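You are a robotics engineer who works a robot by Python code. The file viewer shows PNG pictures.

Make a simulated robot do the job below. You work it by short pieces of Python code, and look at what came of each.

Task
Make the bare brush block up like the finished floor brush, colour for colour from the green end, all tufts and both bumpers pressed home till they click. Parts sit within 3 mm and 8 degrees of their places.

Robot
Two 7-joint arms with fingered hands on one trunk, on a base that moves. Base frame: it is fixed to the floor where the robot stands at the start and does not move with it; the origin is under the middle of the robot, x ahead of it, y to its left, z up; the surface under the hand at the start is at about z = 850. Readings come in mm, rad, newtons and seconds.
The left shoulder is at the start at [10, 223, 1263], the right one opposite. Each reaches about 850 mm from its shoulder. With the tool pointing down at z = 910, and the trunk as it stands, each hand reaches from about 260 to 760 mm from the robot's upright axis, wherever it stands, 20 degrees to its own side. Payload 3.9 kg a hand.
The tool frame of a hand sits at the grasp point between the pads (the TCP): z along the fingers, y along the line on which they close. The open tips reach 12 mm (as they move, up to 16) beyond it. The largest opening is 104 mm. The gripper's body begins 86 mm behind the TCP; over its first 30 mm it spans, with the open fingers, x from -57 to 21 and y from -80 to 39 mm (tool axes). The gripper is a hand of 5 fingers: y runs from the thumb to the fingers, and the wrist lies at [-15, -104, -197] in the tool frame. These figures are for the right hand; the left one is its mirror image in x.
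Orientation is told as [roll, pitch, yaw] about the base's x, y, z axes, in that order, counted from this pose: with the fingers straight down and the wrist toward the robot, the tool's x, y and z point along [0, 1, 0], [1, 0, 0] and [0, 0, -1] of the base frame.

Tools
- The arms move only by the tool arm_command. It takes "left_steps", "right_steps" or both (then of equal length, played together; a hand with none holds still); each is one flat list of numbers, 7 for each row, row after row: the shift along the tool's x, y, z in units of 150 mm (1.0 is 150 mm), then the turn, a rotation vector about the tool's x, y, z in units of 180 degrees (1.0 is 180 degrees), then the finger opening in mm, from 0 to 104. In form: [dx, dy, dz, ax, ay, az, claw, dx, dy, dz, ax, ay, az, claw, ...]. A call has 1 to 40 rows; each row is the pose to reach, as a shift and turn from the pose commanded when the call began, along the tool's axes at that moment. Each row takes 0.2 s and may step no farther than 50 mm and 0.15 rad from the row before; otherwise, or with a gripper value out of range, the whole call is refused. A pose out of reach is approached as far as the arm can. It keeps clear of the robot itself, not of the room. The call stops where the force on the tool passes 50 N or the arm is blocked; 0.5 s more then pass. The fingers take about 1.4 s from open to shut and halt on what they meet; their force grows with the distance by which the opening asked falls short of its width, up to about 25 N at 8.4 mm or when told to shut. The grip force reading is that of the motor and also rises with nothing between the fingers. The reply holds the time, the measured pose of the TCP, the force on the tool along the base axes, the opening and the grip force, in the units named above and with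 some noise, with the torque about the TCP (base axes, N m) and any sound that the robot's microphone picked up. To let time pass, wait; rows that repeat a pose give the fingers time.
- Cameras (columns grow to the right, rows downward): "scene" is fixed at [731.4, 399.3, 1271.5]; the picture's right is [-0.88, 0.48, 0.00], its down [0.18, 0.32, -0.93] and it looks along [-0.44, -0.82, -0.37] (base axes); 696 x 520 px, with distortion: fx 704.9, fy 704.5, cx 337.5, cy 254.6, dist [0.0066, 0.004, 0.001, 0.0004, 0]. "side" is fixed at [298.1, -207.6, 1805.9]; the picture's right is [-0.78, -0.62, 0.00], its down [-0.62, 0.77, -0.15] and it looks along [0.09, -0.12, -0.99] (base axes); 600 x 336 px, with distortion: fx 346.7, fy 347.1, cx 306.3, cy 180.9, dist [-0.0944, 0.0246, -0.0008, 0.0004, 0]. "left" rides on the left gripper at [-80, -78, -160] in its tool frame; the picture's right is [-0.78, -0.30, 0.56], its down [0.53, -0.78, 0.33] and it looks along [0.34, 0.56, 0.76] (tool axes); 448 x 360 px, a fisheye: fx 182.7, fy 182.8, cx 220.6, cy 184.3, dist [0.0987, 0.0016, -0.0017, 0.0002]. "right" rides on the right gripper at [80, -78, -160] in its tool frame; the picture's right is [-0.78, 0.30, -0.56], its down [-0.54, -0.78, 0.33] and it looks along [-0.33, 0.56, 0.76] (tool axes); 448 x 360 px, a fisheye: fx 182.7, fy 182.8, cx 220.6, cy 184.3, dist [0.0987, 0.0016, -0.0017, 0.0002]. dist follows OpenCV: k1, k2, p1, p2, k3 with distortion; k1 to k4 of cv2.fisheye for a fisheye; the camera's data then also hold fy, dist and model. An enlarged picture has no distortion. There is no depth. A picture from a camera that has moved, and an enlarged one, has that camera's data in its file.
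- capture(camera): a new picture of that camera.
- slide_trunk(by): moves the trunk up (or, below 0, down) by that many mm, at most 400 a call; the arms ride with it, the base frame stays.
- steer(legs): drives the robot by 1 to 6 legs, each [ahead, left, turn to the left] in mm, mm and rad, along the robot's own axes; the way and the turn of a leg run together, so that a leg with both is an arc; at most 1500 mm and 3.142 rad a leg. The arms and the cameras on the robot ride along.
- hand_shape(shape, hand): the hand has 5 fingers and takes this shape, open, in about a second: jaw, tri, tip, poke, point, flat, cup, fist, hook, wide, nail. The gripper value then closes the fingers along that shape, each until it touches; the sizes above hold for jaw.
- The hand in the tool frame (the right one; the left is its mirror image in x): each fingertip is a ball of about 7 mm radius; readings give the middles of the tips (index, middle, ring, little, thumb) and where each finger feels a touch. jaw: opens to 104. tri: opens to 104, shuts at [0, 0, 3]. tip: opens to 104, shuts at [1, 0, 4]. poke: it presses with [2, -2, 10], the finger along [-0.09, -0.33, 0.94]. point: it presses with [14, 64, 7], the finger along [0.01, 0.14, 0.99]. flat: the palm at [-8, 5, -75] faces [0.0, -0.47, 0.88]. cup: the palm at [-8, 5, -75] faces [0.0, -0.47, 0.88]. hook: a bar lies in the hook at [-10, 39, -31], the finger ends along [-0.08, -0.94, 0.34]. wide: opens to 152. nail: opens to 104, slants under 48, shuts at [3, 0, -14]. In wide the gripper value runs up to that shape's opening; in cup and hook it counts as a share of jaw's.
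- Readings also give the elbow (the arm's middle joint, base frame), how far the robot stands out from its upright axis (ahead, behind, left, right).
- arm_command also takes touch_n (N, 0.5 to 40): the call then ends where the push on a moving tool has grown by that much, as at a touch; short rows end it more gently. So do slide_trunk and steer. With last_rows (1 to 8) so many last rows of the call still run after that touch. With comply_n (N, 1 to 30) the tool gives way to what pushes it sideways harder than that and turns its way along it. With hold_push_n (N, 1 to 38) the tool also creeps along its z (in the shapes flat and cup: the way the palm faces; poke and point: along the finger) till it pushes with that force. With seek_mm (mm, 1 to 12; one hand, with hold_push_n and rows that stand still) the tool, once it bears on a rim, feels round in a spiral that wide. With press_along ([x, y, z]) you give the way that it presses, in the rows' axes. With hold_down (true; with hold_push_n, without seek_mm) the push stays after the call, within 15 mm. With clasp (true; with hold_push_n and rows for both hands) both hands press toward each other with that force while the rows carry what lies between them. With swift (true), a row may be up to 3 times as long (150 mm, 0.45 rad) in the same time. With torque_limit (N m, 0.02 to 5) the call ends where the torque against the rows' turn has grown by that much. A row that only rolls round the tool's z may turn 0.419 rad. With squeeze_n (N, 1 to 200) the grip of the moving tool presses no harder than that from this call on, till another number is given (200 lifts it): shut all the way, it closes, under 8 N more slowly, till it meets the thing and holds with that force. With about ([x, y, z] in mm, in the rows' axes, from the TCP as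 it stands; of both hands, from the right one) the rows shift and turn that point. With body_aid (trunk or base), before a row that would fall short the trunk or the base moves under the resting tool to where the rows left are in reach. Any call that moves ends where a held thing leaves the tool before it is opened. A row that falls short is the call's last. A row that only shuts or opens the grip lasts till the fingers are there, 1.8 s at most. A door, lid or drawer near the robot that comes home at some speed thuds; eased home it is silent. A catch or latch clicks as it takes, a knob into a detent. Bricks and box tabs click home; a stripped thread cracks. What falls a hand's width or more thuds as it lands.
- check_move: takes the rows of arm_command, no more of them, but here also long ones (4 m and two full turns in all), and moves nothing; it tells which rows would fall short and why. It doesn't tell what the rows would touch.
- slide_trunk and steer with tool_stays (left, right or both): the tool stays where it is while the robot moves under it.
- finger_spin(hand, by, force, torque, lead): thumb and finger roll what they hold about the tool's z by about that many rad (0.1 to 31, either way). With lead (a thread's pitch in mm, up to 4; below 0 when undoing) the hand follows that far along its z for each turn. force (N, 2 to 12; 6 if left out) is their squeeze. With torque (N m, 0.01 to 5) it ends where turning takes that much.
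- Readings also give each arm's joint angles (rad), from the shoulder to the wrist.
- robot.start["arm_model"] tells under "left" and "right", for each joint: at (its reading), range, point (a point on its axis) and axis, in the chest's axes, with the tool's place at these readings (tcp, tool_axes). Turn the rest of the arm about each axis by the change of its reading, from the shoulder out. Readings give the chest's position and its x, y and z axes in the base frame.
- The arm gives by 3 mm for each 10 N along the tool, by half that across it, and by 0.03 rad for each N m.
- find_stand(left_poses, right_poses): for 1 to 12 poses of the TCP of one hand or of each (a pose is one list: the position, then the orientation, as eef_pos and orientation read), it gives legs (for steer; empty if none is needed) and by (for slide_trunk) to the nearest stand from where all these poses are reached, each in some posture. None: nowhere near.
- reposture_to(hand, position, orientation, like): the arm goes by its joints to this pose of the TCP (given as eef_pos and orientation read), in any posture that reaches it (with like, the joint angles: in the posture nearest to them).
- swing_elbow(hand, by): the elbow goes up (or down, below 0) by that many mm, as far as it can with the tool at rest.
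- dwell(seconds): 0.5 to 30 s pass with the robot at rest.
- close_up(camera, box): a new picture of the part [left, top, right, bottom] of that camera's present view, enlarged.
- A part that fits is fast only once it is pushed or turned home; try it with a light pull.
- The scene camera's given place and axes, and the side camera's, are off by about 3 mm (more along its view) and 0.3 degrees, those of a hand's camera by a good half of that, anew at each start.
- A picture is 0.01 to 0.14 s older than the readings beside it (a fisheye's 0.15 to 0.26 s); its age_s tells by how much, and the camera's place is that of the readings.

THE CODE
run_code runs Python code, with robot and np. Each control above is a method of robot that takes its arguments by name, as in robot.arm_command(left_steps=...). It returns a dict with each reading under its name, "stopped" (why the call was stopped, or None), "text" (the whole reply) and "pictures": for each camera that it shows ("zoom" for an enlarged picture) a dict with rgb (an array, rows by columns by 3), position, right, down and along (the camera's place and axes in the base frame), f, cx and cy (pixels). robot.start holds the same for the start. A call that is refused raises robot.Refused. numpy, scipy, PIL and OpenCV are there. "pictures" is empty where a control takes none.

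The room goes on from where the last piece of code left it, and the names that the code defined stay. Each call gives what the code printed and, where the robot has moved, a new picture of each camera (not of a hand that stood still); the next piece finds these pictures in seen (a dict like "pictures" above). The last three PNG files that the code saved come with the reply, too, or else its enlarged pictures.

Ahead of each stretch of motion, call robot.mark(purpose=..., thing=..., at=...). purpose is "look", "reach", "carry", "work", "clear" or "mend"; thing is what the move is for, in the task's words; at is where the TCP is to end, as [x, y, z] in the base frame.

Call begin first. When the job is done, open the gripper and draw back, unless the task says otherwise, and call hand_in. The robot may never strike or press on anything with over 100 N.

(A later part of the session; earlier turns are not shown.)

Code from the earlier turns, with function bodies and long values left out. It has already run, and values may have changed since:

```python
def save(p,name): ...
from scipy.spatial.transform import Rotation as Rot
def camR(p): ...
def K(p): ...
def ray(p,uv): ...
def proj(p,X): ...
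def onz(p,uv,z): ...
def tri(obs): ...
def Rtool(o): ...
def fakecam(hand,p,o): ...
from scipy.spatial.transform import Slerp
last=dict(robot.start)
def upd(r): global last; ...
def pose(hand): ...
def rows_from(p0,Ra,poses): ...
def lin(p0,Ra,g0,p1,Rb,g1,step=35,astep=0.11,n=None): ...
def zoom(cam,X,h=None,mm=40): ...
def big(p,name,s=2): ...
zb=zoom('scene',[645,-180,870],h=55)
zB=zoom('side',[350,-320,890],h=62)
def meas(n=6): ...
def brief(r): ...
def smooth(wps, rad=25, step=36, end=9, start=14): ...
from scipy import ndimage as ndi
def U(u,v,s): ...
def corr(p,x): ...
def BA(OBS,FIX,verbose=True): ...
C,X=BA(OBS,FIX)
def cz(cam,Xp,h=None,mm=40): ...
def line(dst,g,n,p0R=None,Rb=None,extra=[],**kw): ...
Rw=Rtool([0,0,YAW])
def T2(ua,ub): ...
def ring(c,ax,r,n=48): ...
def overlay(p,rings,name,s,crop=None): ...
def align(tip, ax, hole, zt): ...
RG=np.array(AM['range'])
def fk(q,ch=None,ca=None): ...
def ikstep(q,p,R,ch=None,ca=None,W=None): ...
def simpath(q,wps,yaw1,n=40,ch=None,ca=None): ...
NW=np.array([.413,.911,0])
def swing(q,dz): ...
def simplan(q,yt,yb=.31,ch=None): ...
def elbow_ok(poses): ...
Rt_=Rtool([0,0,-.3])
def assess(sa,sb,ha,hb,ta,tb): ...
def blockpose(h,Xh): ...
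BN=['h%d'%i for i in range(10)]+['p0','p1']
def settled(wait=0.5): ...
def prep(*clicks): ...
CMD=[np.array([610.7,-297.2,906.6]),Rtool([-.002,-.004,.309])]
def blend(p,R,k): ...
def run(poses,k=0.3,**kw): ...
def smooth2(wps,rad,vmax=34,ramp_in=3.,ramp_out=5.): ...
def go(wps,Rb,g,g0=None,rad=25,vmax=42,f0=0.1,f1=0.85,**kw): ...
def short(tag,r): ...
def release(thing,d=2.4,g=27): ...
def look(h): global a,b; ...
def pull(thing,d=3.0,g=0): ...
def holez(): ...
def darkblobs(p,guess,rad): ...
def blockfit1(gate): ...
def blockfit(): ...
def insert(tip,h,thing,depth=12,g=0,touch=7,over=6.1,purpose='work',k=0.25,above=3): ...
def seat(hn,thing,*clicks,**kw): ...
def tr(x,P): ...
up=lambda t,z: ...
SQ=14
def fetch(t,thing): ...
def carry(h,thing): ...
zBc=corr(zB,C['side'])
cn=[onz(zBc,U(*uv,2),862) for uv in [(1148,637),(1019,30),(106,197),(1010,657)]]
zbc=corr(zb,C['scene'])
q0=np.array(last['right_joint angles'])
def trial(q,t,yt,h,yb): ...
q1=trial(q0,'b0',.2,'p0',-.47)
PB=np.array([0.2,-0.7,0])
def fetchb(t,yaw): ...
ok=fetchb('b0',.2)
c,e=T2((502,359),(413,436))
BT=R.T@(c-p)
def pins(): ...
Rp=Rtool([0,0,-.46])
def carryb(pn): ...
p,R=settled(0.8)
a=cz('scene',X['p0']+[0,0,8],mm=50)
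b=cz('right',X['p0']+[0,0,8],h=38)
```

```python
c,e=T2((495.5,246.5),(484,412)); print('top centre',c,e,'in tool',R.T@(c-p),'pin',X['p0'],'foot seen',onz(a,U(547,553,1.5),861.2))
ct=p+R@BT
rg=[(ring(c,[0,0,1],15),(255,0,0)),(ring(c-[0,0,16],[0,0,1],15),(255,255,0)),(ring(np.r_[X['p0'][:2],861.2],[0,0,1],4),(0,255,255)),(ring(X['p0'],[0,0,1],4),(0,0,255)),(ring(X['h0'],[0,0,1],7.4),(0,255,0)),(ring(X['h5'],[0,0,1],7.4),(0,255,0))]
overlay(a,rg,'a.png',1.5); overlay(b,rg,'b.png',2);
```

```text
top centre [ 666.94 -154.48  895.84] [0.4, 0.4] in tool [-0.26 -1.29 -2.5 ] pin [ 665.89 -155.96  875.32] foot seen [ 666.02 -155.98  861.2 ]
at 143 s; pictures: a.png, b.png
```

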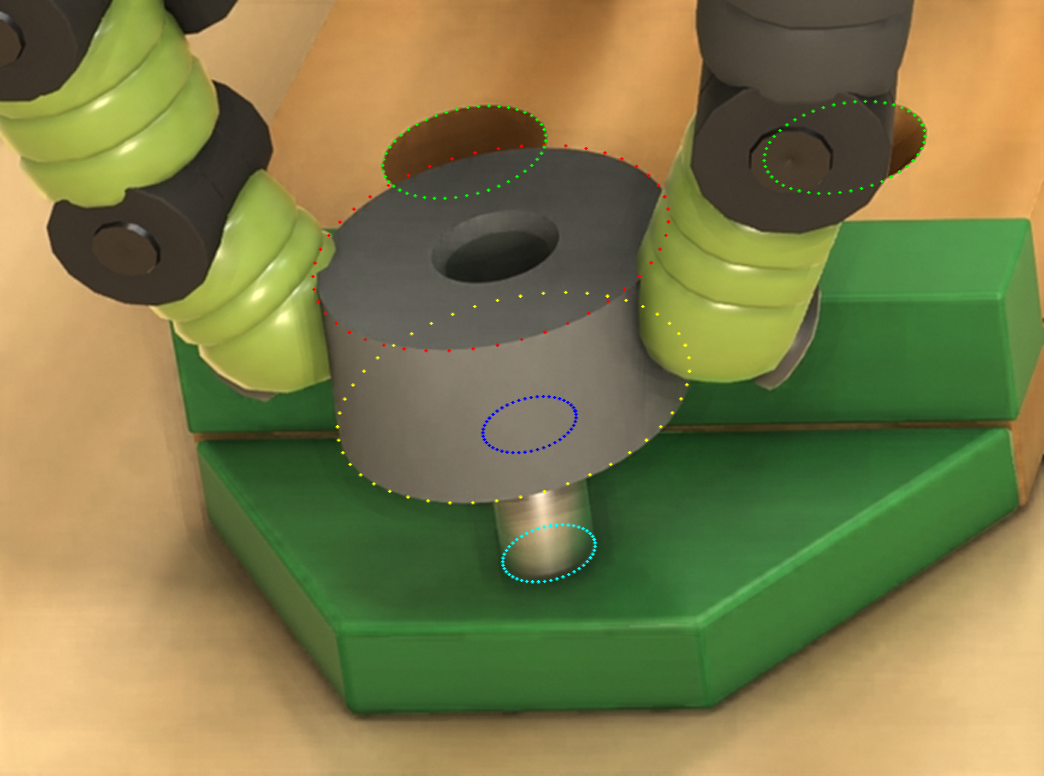

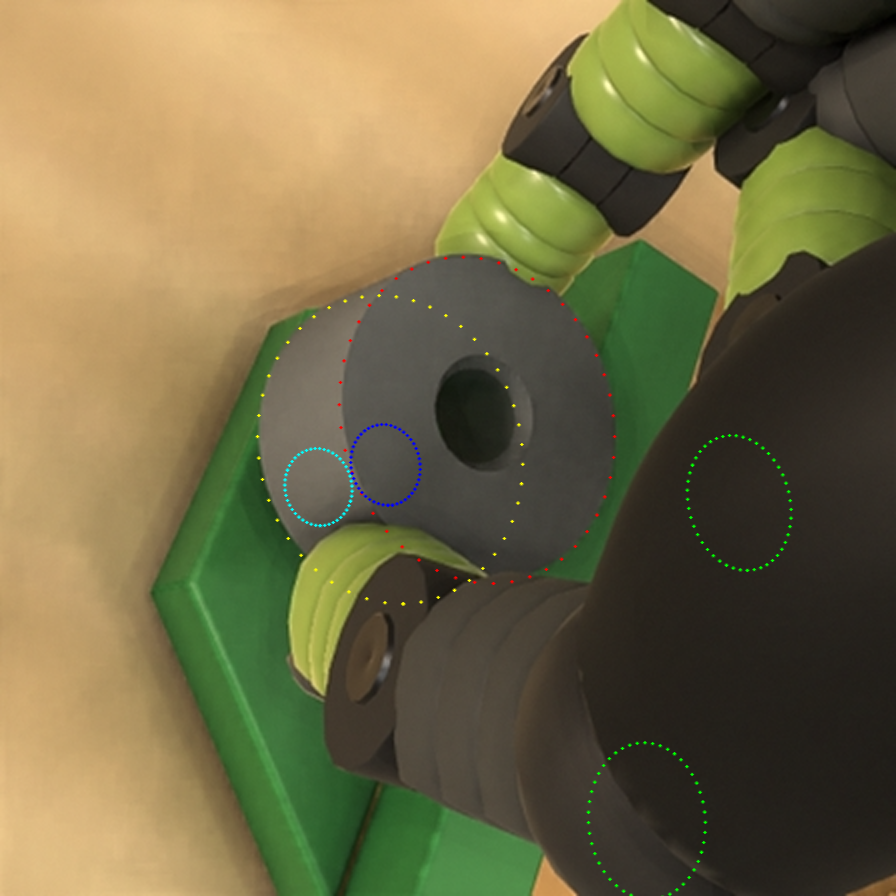

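```python
r=insert(c-[0,0,16],X['p0'],'bumper',depth=14.1,k=.4,above=2)
if 'heard' in r['text']: r=pull('bumper',3.4+0.4*max(0,r['right_force'][2]))
big(cz('scene',X['p0']+[0,0,0],mm=50),'a.png',1.3); big(cz('right',X['p0'],h=38),'b.png',1.6)
```

```text
command shift [-0.44 -0.75 -4.18]
press None err [-0.24 -0.51  1.09] ori [0.002, 0.002, -0.456] F [-3.6, 0.0, 5.5] gap 23.6 14.5 wall 442 ['right_touch: [[-0.4, 13.2, 4.1], -, -, -, [0.6, -15.9, 3.2]]', 'heard: snap']
off expected home [-0.24 -0.51 -1.91]
pull None err [-1.84 -1.61 -1.71] ori [0.002, 0.004, -0.456] F [-0.82, -0.31, -1.48] gap 23.2 14.3 wall 440 ['right_touch: [[-0.6, 13.3, 4.2], -, -, -, [-0.4, -16.0, 2.5]]']
at 146 s; pictures: scene, right, side, a.png, b.png
```

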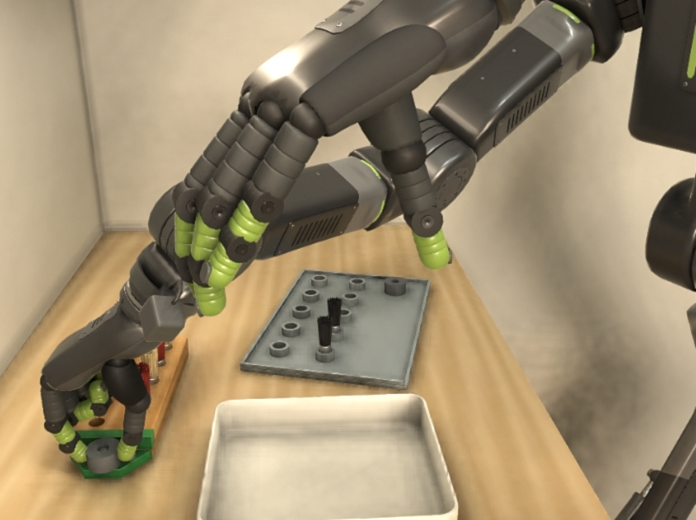

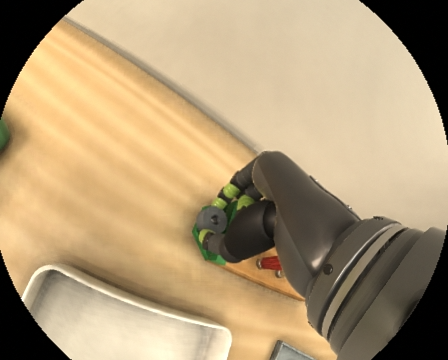

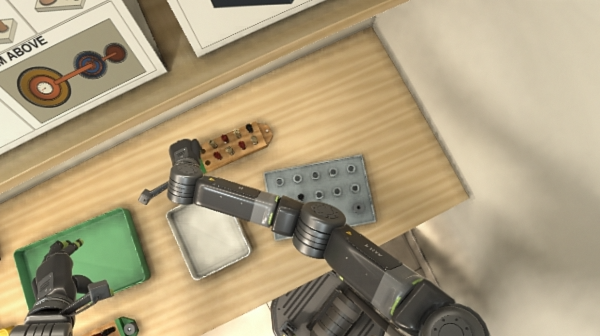

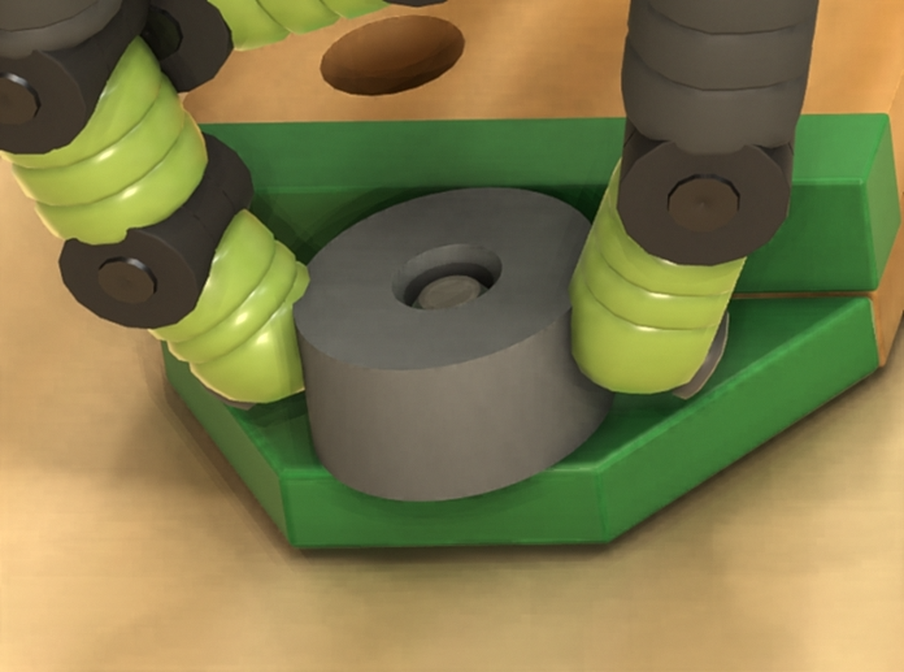

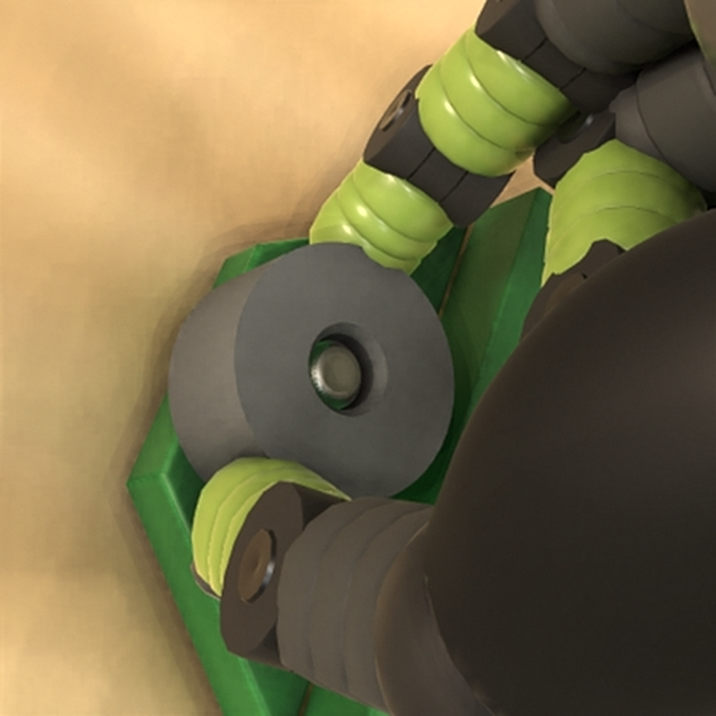

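```python
print(robot.check_move(right_steps=rows_from(CMD[0],CMD[1],[(np.r_[CMD[0][:2],955],CMD[1],41),(np.r_[X['b1'][:2],955],Rtool([0,0,-.15]),41),(np.r_[X['b1'][:2],870],Rtool([0,0,-.15]),41)]))['text'].split('\n')[0])
release('bumper',2.4,g=41)
ok=fetchb('b1',-.15); print(ok,last['right_elbow'],last['right_joint angles'],last['chest position']); settled(0.5)
blockfit()
a=cz('scene',X['b1']+[0,0,3],mm=55); big(a,'a.png',1.5)
b=cz('right',X['b1'],h=38); big(b,'b.png',2)
zs=cz('side',(X['p0']+X['p1'])/2,mm=150); overlay(zs,[(ring(X['p1'],[0,0,1],2.7),(255,0,0)),(ring(X['p0']+[0,0,2],[0,0,1],15),(255,0,0))]+[(ring(X[n]+[0,0,0 if n in('h0','h5') else 38.5],[0,0,1],7.4 if n in('h0','h5') else 8.8),(0,255,0)) for n in BN[:10]],'c.png',2);
```

```text
right hand would fall short: row 2, 3 (row 2: joint 4 at its end (1 is at the shoulder); short by 78.0 mm and 0.052 rad; another posture of the arm reaches the last pose; with body_aid the robot looks for a place from which the rows are in reach)
release None err [-0.14  0.19 -0.51] ori [0.002, 0.002, -0.456] F [0.2, 0.3, 0.7] gap 39.5 0.0 wall 443 []
Traceback (most recent call last):
  File "code53", line 4, in <module>
    ok=fetchb('b1',-.15); print(ok,last['right_elbow'],last['right_joint angles'],last['chest position']); settled(0.5)
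  File "code49", line 6, in fetchb
    r=go([[p0[0],p0[1],955],[G[0],G[1],955],G+[0,0,0]],Rb,41,g0=float(last['right_finger_gap']) if last['right_finger_gap']>35 else 27,rad=[28,35],f0=.15,f1=.75); short('down',r)
  File "code30", line 32, in go
    elbow_ok(poses); return run(poses,**kw)
    ~~~~~~~~^^^^^^^
  File "code23", line 7, in elbow_ok
    if w<112 or low<940: raise RuntimeError('elbow too near: wall %.0f z %.0f'%(w,low))
                         ^^^^^^^^^^^^^^^^^^^^^^^^^^^^^^^^^^^^^^^^^^^^^^^^^^^^^^^^^^^^^^
RuntimeError: elbow too near: wall 60 z 1008
at 148 s; pictures: scene, right, side
```

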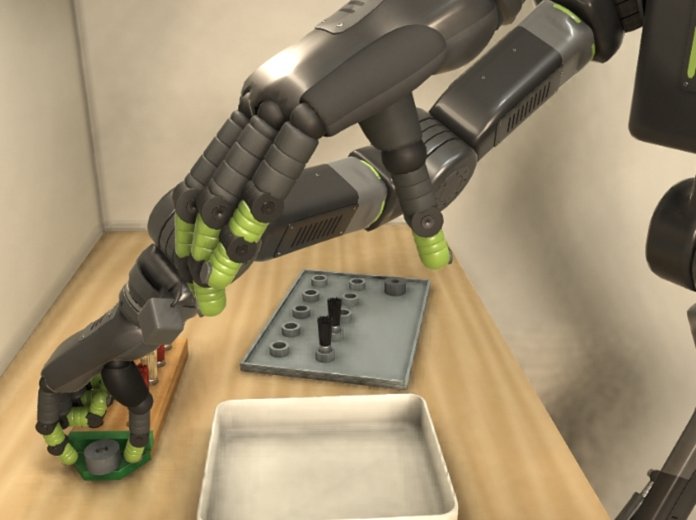

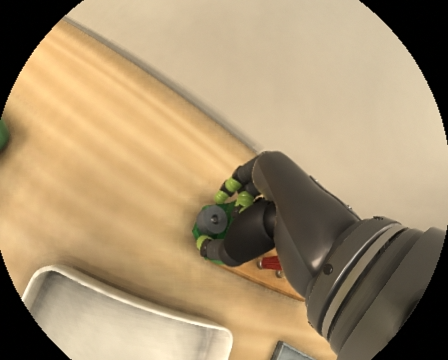

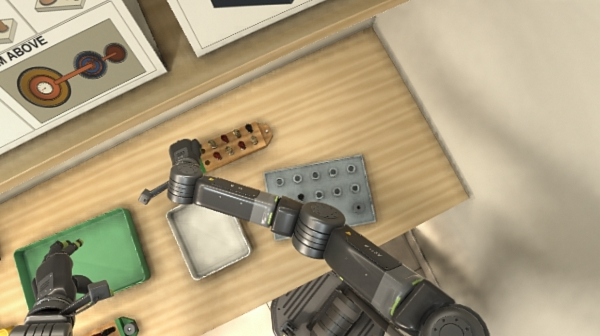

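```python
q0=np.array(last['right_joint angles']); print(q0,last['right_elbow'],fk(q0)[2][3])
def plan(wps,Rb,g,g0=None,rad=25,vmax=42,f0=0.1,f1=0.85,start=None):
    p0,Ra=CMD if start is None else start; sl=Slerp([0,1],Rot.from_matrix([Ra,Rb])); ang=np.linalg.norm(Rot.from_matrix(Ra.T@Rb).as_rotvec())
    if g0 is None: g0=g
    while True:
        P,t=smooth2([p0]+list(wps),rad,vmax); tt=np.clip((t-f0)/(f1-f0),0,1)
        if np.diff(np.r_[0,tt]).max()*ang<0.135: break
        vmax*=.9
    return [(p,sl(s).as_matrix(),g0+(g-g0)*s) for p,s in zip(P,tt)]
def sim(q,poses):
    E=[];M=[]
    for p,R,g in poses:
        q=ikstep(q,np.array(p),R); E.append(fk(q)[2][3]); M.append(np.minimum(q-RG[:,0],RG[:,1]-q))
    E=np.array(E); return q,'wall %.0f low %.0f end %s margin %s'%((E@NW).min()+535,E[:,2].min(),E[-1].round(),np.min(M,0).round(2))
def b1path(yaw):
    Rb=Rtool([0,0,yaw]); G=X['b1']-Rb@PB; G[2]=870.8; p0=CMD[0]
    return plan([[p0[0],p0[1],945],[340,-300,940],[G[0],G[1],900],G],Rb,41,rad=[30,40,14],f0=.15,f1=.7),G,Rb
for dz in (0,-15,-30):
  q=swing(q0,dz) if dz else q0
  for yaw in (0,-.15,-.3,-.46,-.7,-.9):
    ps,G,Rb=b1path(yaw); print(dz,yaw,sim(q,ps)[1], robot.check_move(right_steps=rows_from(CMD[0],CMD[1],ps))['text'].split('\n')[0][:150] if dz==0 else '')
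```

```text
[ 0.91  0.05 -0.59  0.83 -0.01 -1.2   0.92] [282.5, -228.5, 1076.4] [ 280.08 -227.73 1075.51]
0 0 wall 49 low 1010 end [-158. -456. 1107.] margin [0.23 0.45 1.98 0.05 2.32 0.42 2.08] every row is in reach
0 -0.15 wall 54 low 1007 end [-156. -451. 1099.] margin [0.26 0.45 1.98 0.02 2.44 0.37 2.08] every row is in reach
0 -0.3 wall 59 low 1002 end [-150. -449. 1090.] margin [ 0.31  0.45  1.98 -0.01  2.55  0.32  2.08] right hand would fall short: row 18, 19 (row 18: joint 4 at its end (1 is at the shoulder); short by 10.0 mm and 0.0 rad; another posture of the arm r
0 -0.46 wall 65 low 998 end [-140. -447. 1079.] margin [ 0.38  0.45  1.98 -0.02  2.66  0.24  1.96] right hand would fall short: row 18, 19, 20 (row 18: joint 4 at its end (1 is at the shoulder); short by 23.0 mm and 0.0 rad; another posture of the a
0 -0.7 wall 82 low 990 end [-122. -439. 1057.] margin [ 0.5   0.45  1.98 -0.03  2.8   0.1   1.75] right hand would fall short: row 18, 19, 20 (row 18: joint 4 at its end (1 is at the shoulder); short by 16.0 mm and 0.0 rad; another posture of the a
0 -0.9 wall 103 low 982 end [-106. -425. 1034.] margin [ 0.61  0.45  1.98 -0.01  2.75 -0.03  1.63] right hand would fall short: row 19, 20 (row 19: joint 4 at its end (1 is at the shoulder); short by 20.0 mm and 0.0 rad; another posture of the arm r
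-15 0 wall 231 low 942 end [-143. -262.  976.] margin [0.61 0.27 1.97 0.05 2.26 0.31 2.3 ] 
-15 -0.15 wall 237 low 940 end [-147. -254.  977.] margin [0.6  0.27 2.01 0.02 2.4  0.3  2.3 ] 
-15 -0.3 wall 243 low 938 end [-148. -247.  977.] margin [ 0.59  0.27  2.07 -0.01  2.47  0.28  2.3 ] 
-15 -0.46 wall 251 low 936 end [-147. -241.  976.] margin [ 0.6   0.27  2.14 -0.02  2.47  0.25  2.3 ] 
-15 -0.7 wall 266 low 935 end [-138. -232.  971.] margin [ 0.63  0.27  2.24 -0.03  2.46  0.2   2.3 ] 
-15 -0.9 wall 280 low 935 end [-124. -223.  964.] margin [ 0.67  0.27  2.31 -0.01  2.33  0.15  2.3 ] 
-30 0 wall 231 low 942 end [-143. -262.  976.] margin [0.61 0.27 1.97 0.05 2.26 0.31 2.3 ] 
-30 -0.15 wall 237 low 940 end [-147. -254.  977.] margin [0.6  0.27 2.01 0.02 2.4  0.3  2.3 ] 
-30 -0.3 wall 243 low 938 end [-148. -247.  977.] margin [ 0.59  0.27  2.07 -0.01  2.47  0.28  2.3 ] 
-30 -0.46 wall 251 low 936 end [-147. -241.  976.] margin [ 0.6   0.27  2.14 -0.02  2.47  0.25  2.3 ] 
-30 -0.7 wall 266 low 935 end [-138. -232.  971.] margin [ 0.63  0.27  2.24 -0.03  2.46  0.2   2.3 ] 
-30 -0.9 wall 280 low 935 end [-124. -223.  964.] margin [ 0.67  0.27  2.31 -0.01  2.33  0.15  2.3 ]
at 148 s; pictures: scene, side
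```

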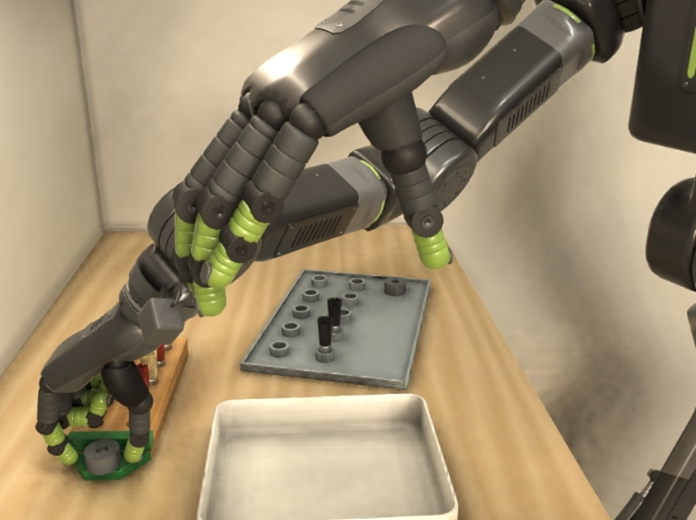

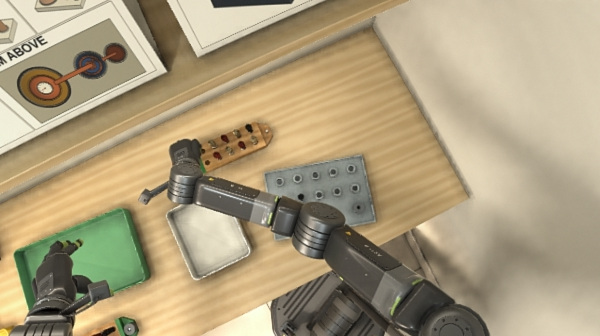

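```python
def swingf(q,dz):
    t,Rt,P,A=fk(q); z0=P[3][2]
    for i in range(600):
        t_,R_,P,A=fk(q)
        if P[3][2]<=z0+dz: break
        J=np.r_[np.cross(A,t_-P).T/1000,A.T]; n=np.linalg.svd(J)[2][-1]
        if fk(q+n*.004)[2][3][2]>P[3][2]: n=-n
        q=ikstep(q+n*.004,t,Rt)
    return q
def rest(q,yaw=.15):
    ps,G,Rb=b1path(yaw); q,s=sim(q,ps); print('  b1',s)
    H=X['p1']+[0,0,18.5]; ps=plan([[G[0],G[1],900],[H[0]-90,H[1]-8,930],[H[0],H[1],930],H],Rp,0,rad=[14,40,22],f0=.2,start=(G,Rb)); q,s=sim(q,ps); print('  p1',s)
    st=(H,Rp)
    for t,h in (('t6','h0'),('t5','h5')):
        G=np.r_[X[t][:2],900]; q,s=sim(q,plan([[*st[0][:2],958],[*G[:2],958],G],Rt_,0,start=st)); print('  ',t,s)
        H=np.r_[X[h][:2],905]; q,s=sim(q,plan([[*G[:2],978],[*H[:2],978],H],Rw,0,start=(G,Rt_))); print('  ',h,s); st=(H,Rw)
for dz in (-6,-9,-11,-13):
    q=swingf(q0,dz); print(dz,fk(q)[2][3]); rest(q)
```

```text
-6 [ 275.73 -214.85 1069.42]
  b1 wall 87 low 990 end [-170. -408. 1063.] margin [0.35 0.41 2.08 0.08 2.11 0.42 2.14]
  p1 wall 85 low 1010 end [ 170. -366. 1015.] margin [0.35 0.87 2.08 0.1  2.1  0.52 2.38]
   t6 wall 187 low 982 end [  21. -391.  982.] margin [1.12 0.88 2.33 0.18 2.61 0.26 2.26]
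   h0 wall 188 low 983 end [ 270. -296. 1076.] margin [1.12 0.66 2.11 0.16 2.27 0.23 2.26]
   t5 wall 222 low 979 end [  68. -374.  979.] margin [1.29 0.66 2.12 0.29 2.27 0.23 2.19]
   h5 wall 223 low 979 end [ 247. -310. 1053.] margin [1.29 0.7  2.08 0.25 2.29 0.23 2.19]
-9 [ 273.22 -206.24 1066.49]
  b1 wall 117 low 976 end [-170. -375. 1036.] margin [0.42 0.38 2.05 0.08 2.1  0.41 2.18]
  p1 wall 115 low 991 end [ 171. -345. 1005.] margin [0.42 0.8  2.05 0.1  2.09 0.5  2.47]
   t6 wall 215 low 964 end [  13. -357.  964.] margin [1.09 0.8  2.43 0.18 2.68 0.24 2.39]
   h0 wall 216 low 964 end [ 269. -285. 1070.] margin [1.1  0.62 2.21 0.16 2.34 0.19 2.39]
   t5 wall 245 low 963 end [  58. -344.  963.] margin [1.25 0.62 2.21 0.29 2.34 0.22 2.31]
   h5 wall 246 low 963 end [ 245. -296. 1046.] margin [1.25 0.65 2.17 0.25 2.35 0.2  2.31]
-11 [ 271.13 -198.26 1064.5 ]
  b1 wall 146 low 966 end [-165. -345. 1015.] margin [0.48 0.35 2.02 0.08 2.1  0.39 2.22]
  p1 wall 144 low 975 end [ 172. -326.  997.] margin [0.48 0.73 2.02 0.1  2.1  0.48 2.54]
   t6 wall 242 low 952 end [   9. -326.  952.] margin [1.08 0.73 2.5  0.18 2.75 0.22 2.5 ]
   h0 wall 243 low 952 end [ 268. -275. 1066.] margin [1.09 0.58 2.29 0.16 2.4  0.17 2.5 ]
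   t5 wall 268 low 952 end [  52. -316.  952.] margin [1.22 0.58 2.29 0.29 2.4  0.21 2.42]
   h5 wall 269 low 952 end [ 244. -283. 1040.] margin [1.23 0.61 2.26 0.25 2.41 0.19 2.42]
-13 [ 267.95 -184.06 1062.51]
  b1 wall 197 low 951 end [-148. -296.  986.] margin [0.58 0.3  1.96 0.08 2.12 0.35 2.27]
  p1 wall 194 low 955 end [ 177. -293.  989.] margin [0.58 0.6  1.97 0.1  2.12 0.44 2.62]
   t6 wall 290 low 939 end [   8. -272.  939.] margin [1.08 0.55 2.48 0.18 2.81 0.22 2.67]
   h0 wall 291 low 939 end [ 268. -256. 1062.] margin [1.09 0.52 2.43 0.16 2.5  0.15 2.69]
   t5 wall 312 low 940 end [  44. -265.  940.] margin [1.19 0.52 2.43 0.29 2.5  0.22 2.6 ]
   h5 wall 313 low 940 end [ 242. -258. 1033.] margin [1.2  0.53 2.4  0.25 2.52 0.17 2.6 ]
at 148 s; pictures: none, as the robot has not moved
```

```python
robot.mark(purpose='reach',thing='bumper',at=[X['b1'][0],X['b1'][1],870.8])
r=upd(robot.swing_elbow(hand='right',by=-11)); r['err']=np.array(r['right_eef_pos'])-CMD[0]; short('swing',r); print(r['right_elbow'],r['right_joint angles'])
rest(np.array(r['right_joint angles']))
ps,G,Rb=b1path(.15); print(robot.check_move(right_steps=rows_from(CMD[0],CMD[1],ps))['text'].split('\n')[0])
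print(np.array([p for p,_,_ in ps]).round())
```

```text
swing None err [-0.3   0.13 -0.56] ori [0.002, 0.004, -0.456] F [0.2, 0.5, 0.2] gap 39.5 0.0 wall 447 []
[276.7, -221.6, 1072.8] [0.895, 0.024, -0.504, 0.824, -0.077, -1.201, 0.88]
  b1 wall 71 low 998 end [-167. -427. 1080.] margin [0.3  0.42 2.06 0.08 2.13 0.43 2.12]
  p1 wall 69 low 1022 end [ 170. -378. 1022.] margin [0.3  0.92 2.09 0.1  2.11 0.54 2.33]
   t6 wall 173 low 995 end [  26. -410.  995.] margin [1.14 0.92 2.27 0.18 2.57 0.28 2.18]
   h0 wall 173 low 995 end [ 270. -302. 1079.] margin [1.14 0.68 2.06 0.16 2.23 0.25 2.18]
   t5 wall 210 low 989 end [  74. -390.  989.] margin [1.32 0.68 2.06 0.29 2.23 0.24 2.12]
   h5 wall 211 low 989 end [ 249. -317. 1058.] margin [1.32 0.73 2.03 0.25 2.25 0.25 2.12]
every row is in reach
[[ 667. -156.  877.]
 [ 667. -156.  885.]
 [ 667. -156.  898.]
 [ 667. -156.  916.]
 [ 661. -159.  937.]
 [ 639. -169.  945.]
 [ 611. -181.  944.]
 [ 581. -194.  944.]
 [ 549. -208.  943.]
 [ 515. -223.  943.]
 [ 480. -239.  942.]
 [ 445. -254.  942.]
 [ 410. -269.  941.]
 [ 376. -284.  941.]
 [ 343. -299.  937.]
 [ 314. -311.  930.]
 [ 288. -323.  921.]
 [ 265. -333.  912.]
 [ 246. -342.  905.]
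 [ 234. -347.  894.]
 [ 233. -347.  881.]
 [ 233. -347.  873.]
 [ 233. -347.  871.]]
at 149 s; pictures: scene, side
```

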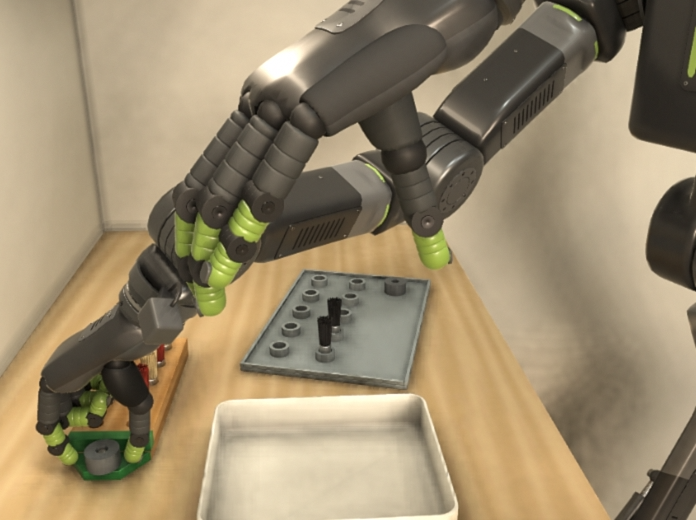

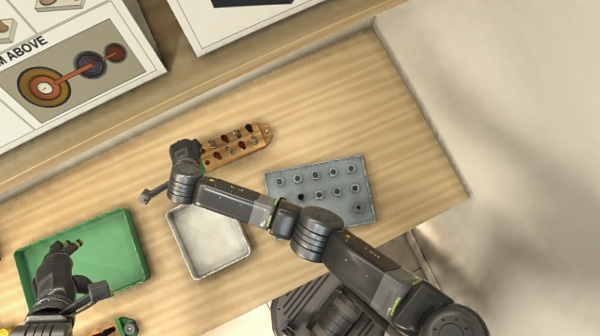

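```python
r=upd(robot.swing_elbow(hand='right',by=-20)); r['err']=np.array(r['right_eef_pos'])-CMD[0]; short('swing',r); print(r['right_elbow'],r['right_joint angles'])
print([l for l in r['text'].split('\n') if not l.startswith(('left','right'))])
rest(np.array(r['right_joint angles']))
ps,G,Rb=b1path(.15); print(robot.check_move(right_steps=rows_from(CMD[0],CMD[1],ps))['text'].split('\n')[0])
```

```text
swing None err [-0.5  -0.47  0.04] ori [0.002, 0.004, -0.454] F [-0.2, -1.3, -0.7] gap 39.5 0.1 wall 466 []
[270.4, -198.2, 1063.5] [0.86, -0.054, -0.3, 0.829, -0.244, -1.189, 0.78]
['time: 149.4', 'trunk travel left (down, up): [-377.0, 15.0]', 'robot x, y, heading: [1.6, -0.6, 0.002]', 'stands out: [717.0, 313.0, 455.0, 280.0]', 'chest position: [-26.2, -0.0, 1262.6]', 'chest axes: [[1.0, 0.0017, -0.0039], [-0.0017, 1.0, -0.0006], [0.0039, 0.0007, 1.0]]', 'stops so far: 1']
  b1 wall 148 low 965 end [-164. -342. 1013.] margin [0.48 0.35 2.02 0.08 2.1  0.39 2.22]
  p1 wall 146 low 974 end [ 172. -324.  997.] margin [0.49 0.72 2.02 0.1  2.1  0.48 2.55]
   t6 wall 245 low 951 end [   9. -323.  951.] margin [1.08 0.72 2.51 0.18 2.76 0.22 2.51]
   h0 wall 245 low 951 end [ 268. -274. 1066.] margin [1.09 0.58 2.3  0.16 2.4  0.17 2.51]
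   t5 wall 271 low 951 end [  51. -313.  951.] margin [1.22 0.58 2.3  0.29 2.4  0.21 2.43]
   h5 wall 271 low 951 end [ 244. -282. 1040.] margin [1.23 0.6  2.26 0.25 2.42 0.18 2.43]
every row is in reach
at 149 s; pictures: scene, side
```

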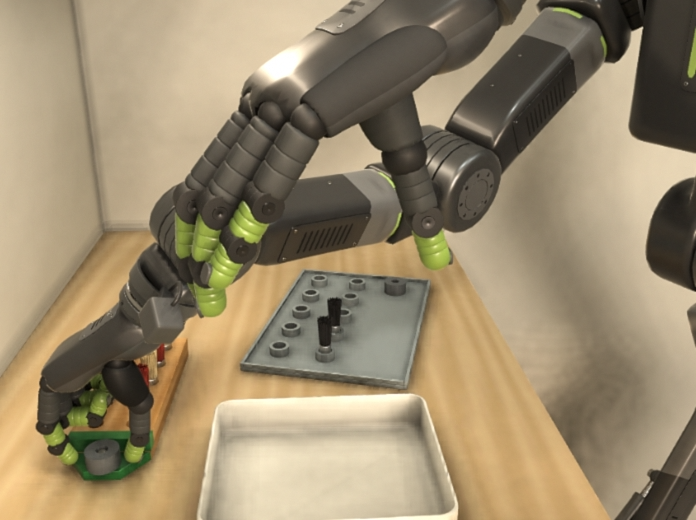

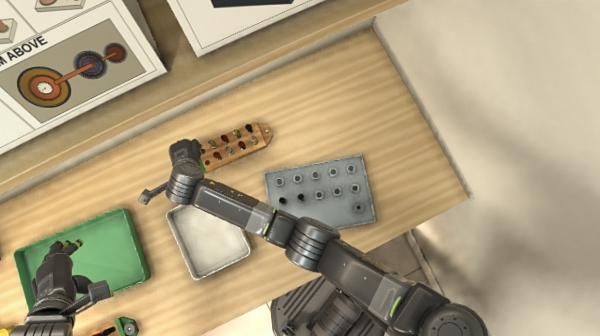

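```python
Rb=Rtool([0,0,.15]); G=X['b1']-Rb@PB; G[2]=870.8; p0=CMD[0]
robot.mark(purpose='reach',thing='bumper',at=list(G))
ps=plan([[p0[0],p0[1],945],[345,-298,940],[295,-320,922]],Rb,41,rad=[30,25],f0=.15,f1=.85)
print(sim(np.array(last['right_joint angles']),ps)[1]); elbow_ok(ps)
r=run(ps); short('near',r); print(r['right_elbow'])
ps=plan([[G[0],G[1],898],G],Rb,41,rad=14,vmax=30); print(sim(np.array(last['right_joint angles']),ps)[1]); elbow_ok(ps)
ok=False
if not r['stopped']:
    r=run(ps); short('down',r); print(r['right_elbow'])
    if not r['stopped'] and np.hypot(*r['err'][:2])<4:
        r=run([(G,Rb,41),(G,Rb,0)] if np.linalg.norm((CMD[0]-G)[:2])>.8 else [(CMD[0],CMD[1],0)],squeeze_n=SQ); short('grip',r); ok=True
settled(0.5); blockfit()
a=cz('scene',X['b1']+[0,0,3],mm=55); big(a,'a.png',1.5)
b=cz('right',X['b1'],h=38); big(b,'b.png',2)
zs=cz('side',(X['p0']+X['p1'])/2,mm=150); overlay(zs,[(ring(X['p1'],[0,0,1],2.7),(255,0,0)),(ring(X['p0']+[0,0,2],[0,0,1],15),(255,0,0))]+[(ring(X[n]+[0,0,0 if n in('h0','h5') else 38.5],[0,0,1],7.4 if n in('h0','h5') else 8.8),(0,255,0)) for n in BN[:10]],'c.png',2);
```

```text
wall 164 low 964 end [ -77. -372.  985.] margin [0.78 0.35 2.2  0.11 2.22 0.39 2.22]
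near None err [ 0.6 -0.5 -2. ] ori [-0.007, -0.006, 0.149] F [0.4, 0.3, -0.3] gap 39.5 0.2 wall 74 ['the right forearm leant on something, up to 14 N']
[-82.6, -467.9, 1060.7]
wall 67 low 1064 end [-166. -433. 1085.] margin [0.29 1.08 2.11 0.09 2.14 0.84 2.7 ]
Traceback (most recent call last):
  File "code58", line 7, in <module>
    ps=plan([[G[0],G[1],898],G],Rb,41,rad=14,vmax=30); print(sim(np.array(last['right_joint angles']),ps)[1]); elbow_ok(ps)
                                                                                                               ~~~~~~~~^^^^
  File "code23", line 7, in elbow_ok
    if w<112 or low<940: raise RuntimeError('elbow too near: wall %.0f z %.0f'%(w,low))
                         ^^^^^^^^^^^^^^^^^^^^^^^^^^^^^^^^^^^^^^^^^^^^^^^^^^^^^^^^^^^^^^
RuntimeError: elbow too near: wall 67 z 1064
at 154 s; pictures: scene, right, side
```

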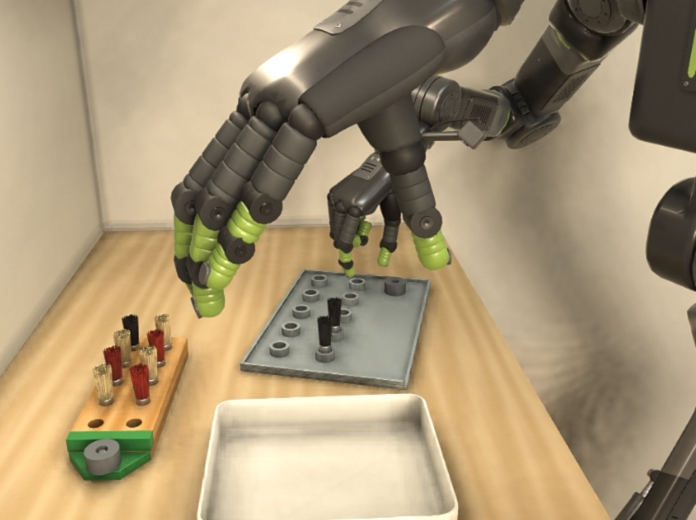

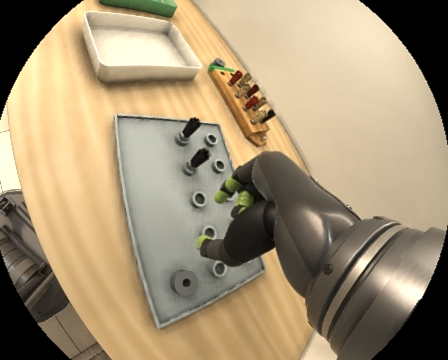

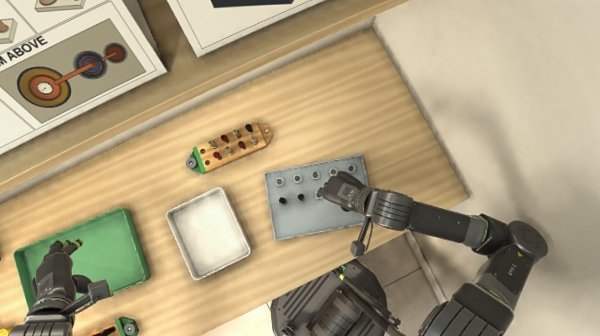

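```python
robot.mark(purpose='mend',thing='elbow off the wall',at=list(CMD[0]))
r=upd(robot.swing_elbow(hand='right',by=-95)); r['err']=np.array(r['right_eef_pos'])-CMD[0]; short('swing',r); print(r['right_elbow'],r['right_joint angles'])
blend(*settled(0.3),.5)
ps=plan([[G[0],G[1],898],G],Rb,41,rad=14,vmax=30); q,s=sim(np.array(last['right_joint angles']),ps); print(s)
print(robot.check_move(right_steps=rows_from(CMD[0],CMD[1],ps))['text'].split('\n')[0])
H=X['p1']+[0,0,18.5]; print(sim(q,plan([[G[0],G[1],900],[H[0]-90,H[1]-8,930],[H[0],H[1],930],H],Rp,0,rad=[14,40,22],f0=.2,start=(G,Rb)))[1])
```

```text
swing None err [-1.98 -0.45  1.2 ] ori [-0.005, -0.006, 0.149] F [0.1, 1.0, 0.9] gap 39.5 0.0 wall 188 ['the right forearm leant on something, up to 9 N']
[-72.3, -347.2, 970.2] [-0.34, 0.365, 0.403, 2.412, 0.62, -1.492, -0.103]
wall 175 low 973 end [-157. -317.  998.] margin [0.54 0.66 2.   0.09 2.11 0.53 2.67]
every row is in reach
wall 172 low 963 end [ 174. -307.  992.] margin [0.54 0.66 1.99 0.1  2.11 0.46 2.61]
at 155 s; pictures: scene, side
```

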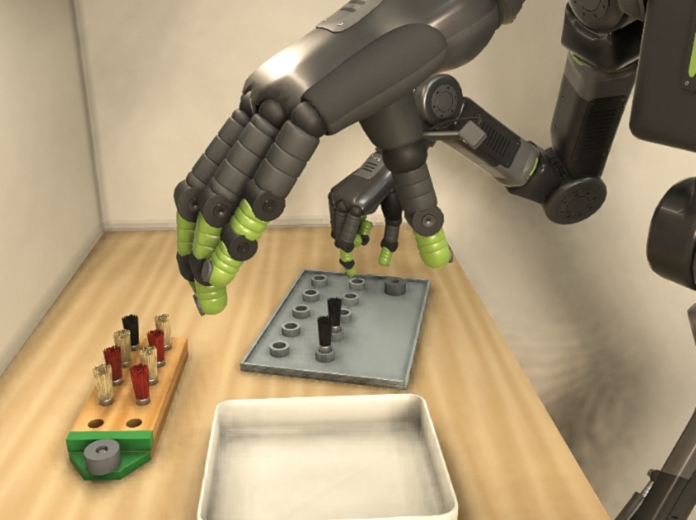

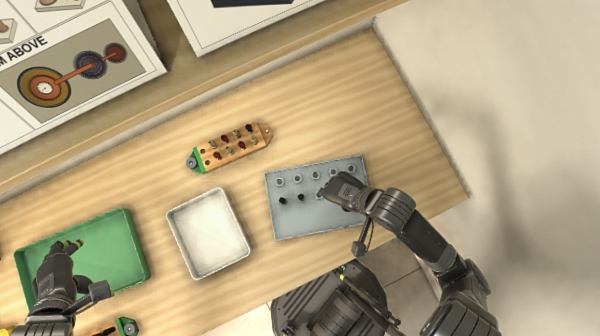

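```python
robot.mark(purpose='reach',thing='bumper',at=list(G))
ps=plan([[G[0],G[1],900],G],Rb,41,rad=12,vmax=24); elbow_ok(ps)
r=run(ps); short('down',r); print(r['right_elbow']); ok=False
if not r['stopped'] and np.hypot(*r['err'][:2])<4:
    r=run([(G,Rb,41),(G,Rb,0)] if np.linalg.norm((CMD[0]-G)[:2])>.8 else [(CMD[0],CMD[1],0)],squeeze_n=SQ); short('grip',r); ok=True
settled(0.5); blockfit()
a=cz('scene',X['b1']+[0,0,3],mm=55); big(a,'a.png',1.5)
b=cz('right',X['b1'],h=38); big(b,'b.png',2)
zs=cz('side',(X['p0']+X['p1'])/2,mm=150); overlay(zs,[(ring(X['p1'],[0,0,1],2.7,12),(255,0,0)),(ring(X['p0']+[0,0,2],[0,0,1],15),(255,0,0))]+[(ring(X[n]+[0,0,0 if n in('h0','h5') else 38.5],[0,0,1],7.4 if n in('h0','h5') else 8.8,24),(0,255,0)) for n in BN[:10]],'c.png',2);
```

```text
down None err [ 2.12  0.18 -0.6 ] ori [0.002, 0.003, 0.149] F [-0.3, 0.2, -0.8] gap 39.5 0.0 wall 181 []
[-154.6, -317.7, 996.7]
grip None err [ 1.78  0.02 -0.82] ori [0.002, 0.003, 0.149] F [0.2, -0.09, -0.09] gap 23.3 14.1 wall 182 ['right_touch: [[0.0, 13.6, 4.1], -, -, -, [-0.3, -15.9, 3.0]]']
block (4, np.float64(0.04)) centre [ 614.07 -256.61  875.01] heading 62.2 (start 609.2,-255.1; 65.5)
at 159 s; pictures: scene, right, side, a.png, b.png, c.png
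```

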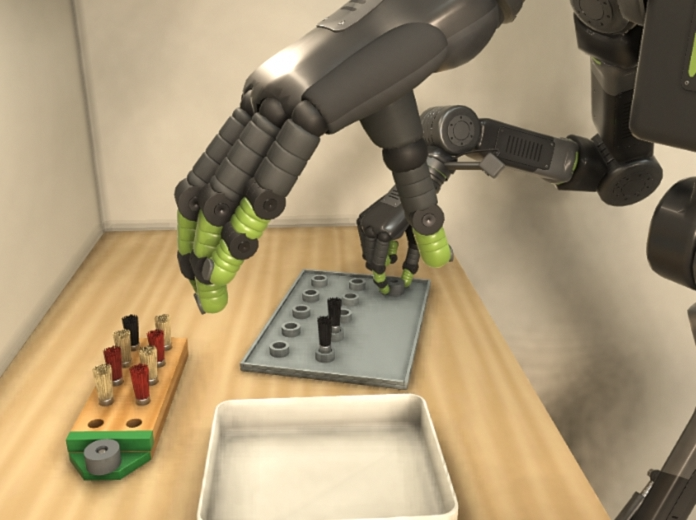

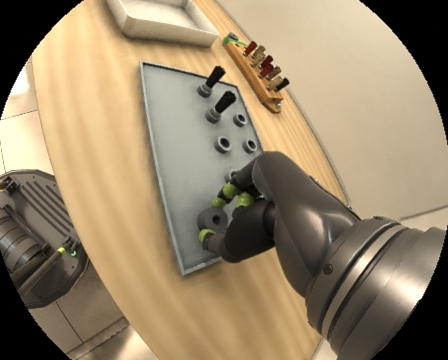

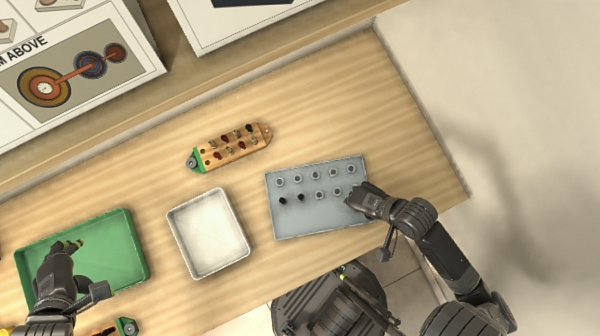

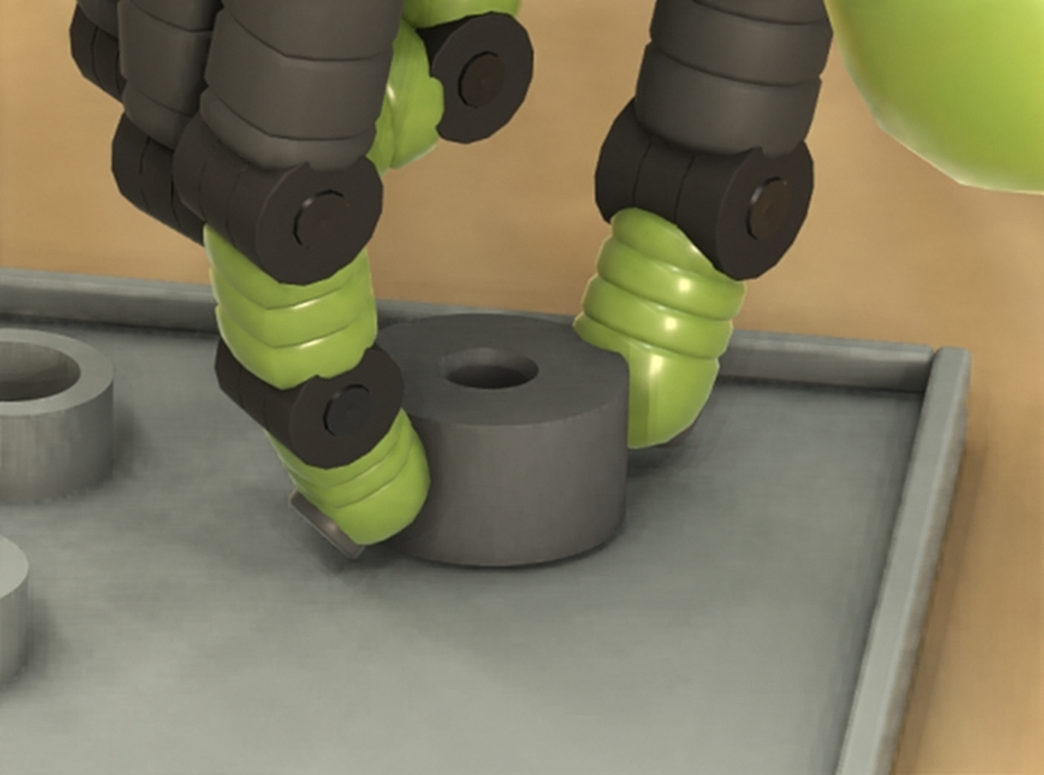

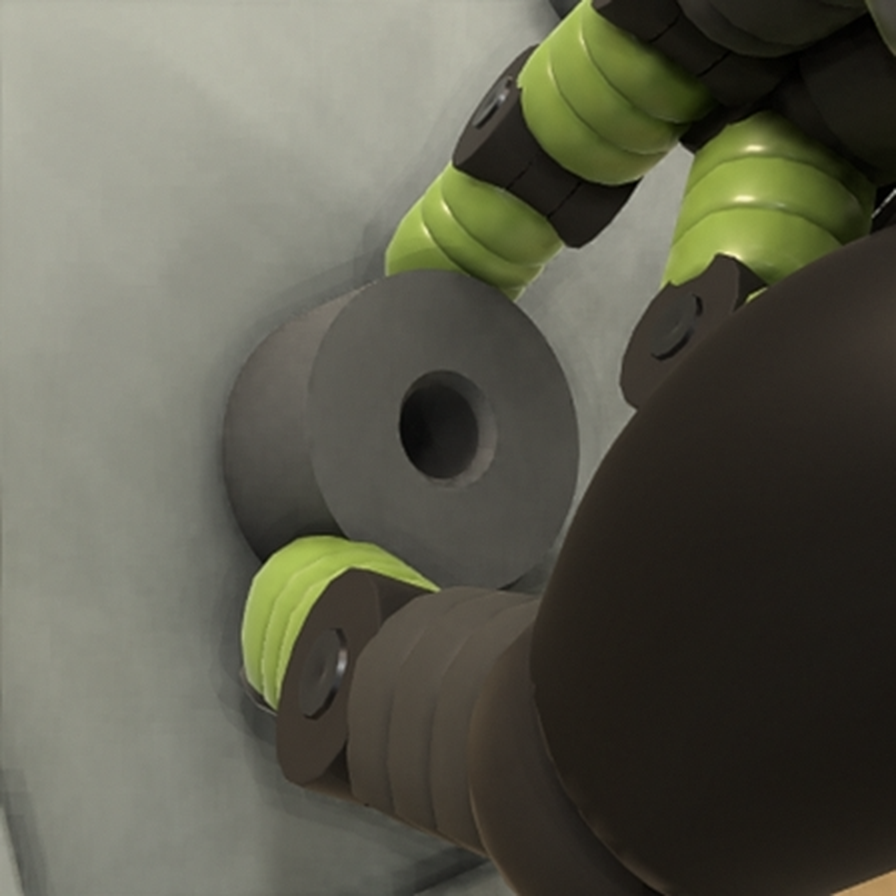

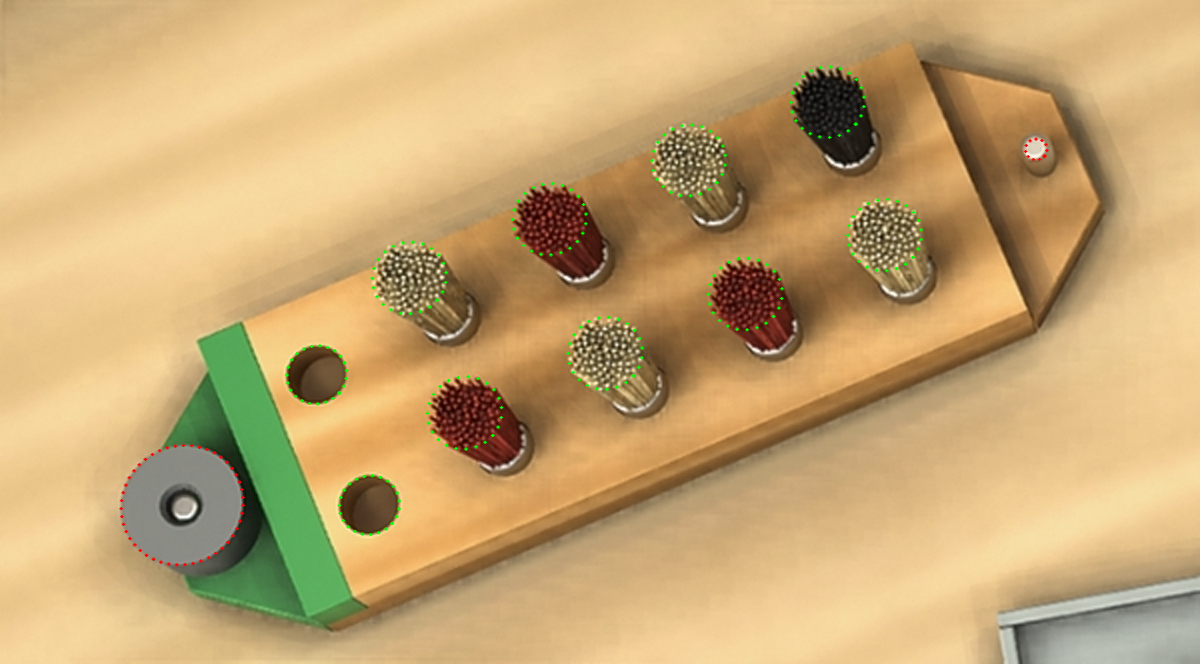

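```python
p,R=settled(0); c,e=T2((488,368),(448,428)); BT=R.T@(c-p); print(c,e,BT); blend(p,R,.3)
Rp=Rtool([0,0,-.48]); H=X['p1']+[0,0,16+5]-Rp@BT; p0=CMD[0]
robot.mark(purpose='carry',thing='bumper',at=list(H-[0,0,19]))
ps=plan([[p0[0],p0[1],898],[H[0]-100,H[1]-6,930],[H[0],H[1],930],H],Rp,0,rad=[14,40,20],f0=.2,f1=.75,vmax=38)
print(sim(np.array(last['right_joint angles']),ps)[1]); elbow_ok(ps)
print(robot.check_move(right_steps=rows_from(CMD[0],CMD[1],ps))['text'].split('\n')[0])
r=run(ps); short('over',r); print(r['right_elbow'])
p,R=settled(0.8); print(p-CMD[0])
a=cz('scene',X['p1']+[0,0,15],mm=50); b=cz('right',X['p1']+[0,0,8],h=45)
c=p+R@BT
rg=[(ring(c,[0,0,1],15),(255,0,0)),(ring(c-[0,0,16],[0,0,1],15),(255,255,0)),(ring(X['p1'],[0,0,1],4),(0,0,255))]+[(ring(X[n]+[0,0,6],[0,0,1],7),(0,255,0)) for n in ('h4','h9')]
overlay(a,rg,'a.png',1.5); overlay(b,rg,'b.png',2);
```

```text
[ 234.4  -347.29  874.01] [0.7, 0.7] [-0.51 -1.44 -3.26]
wall 174 low 960 end [ 177. -303.  992.] margin [0.54 0.65 2.   0.1  2.11 0.43 2.6 ]
every row is in reach
over None err [-0.3  -0.98  1.95] ori [0.003, -0.003, -0.476] F [-0.2, 0.1, 0.5] gap 23.2 13.6 wall 334 ['right_touch: [[0.3, 12.7, 3.9], -, -, -, [-0.4, -15.6, 2.6]]']
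[177.5, -300.3, 990.7]
[0.15 1.02 0.  ]
at 164 s; pictures: scene, right, side, a.png, b.png
```

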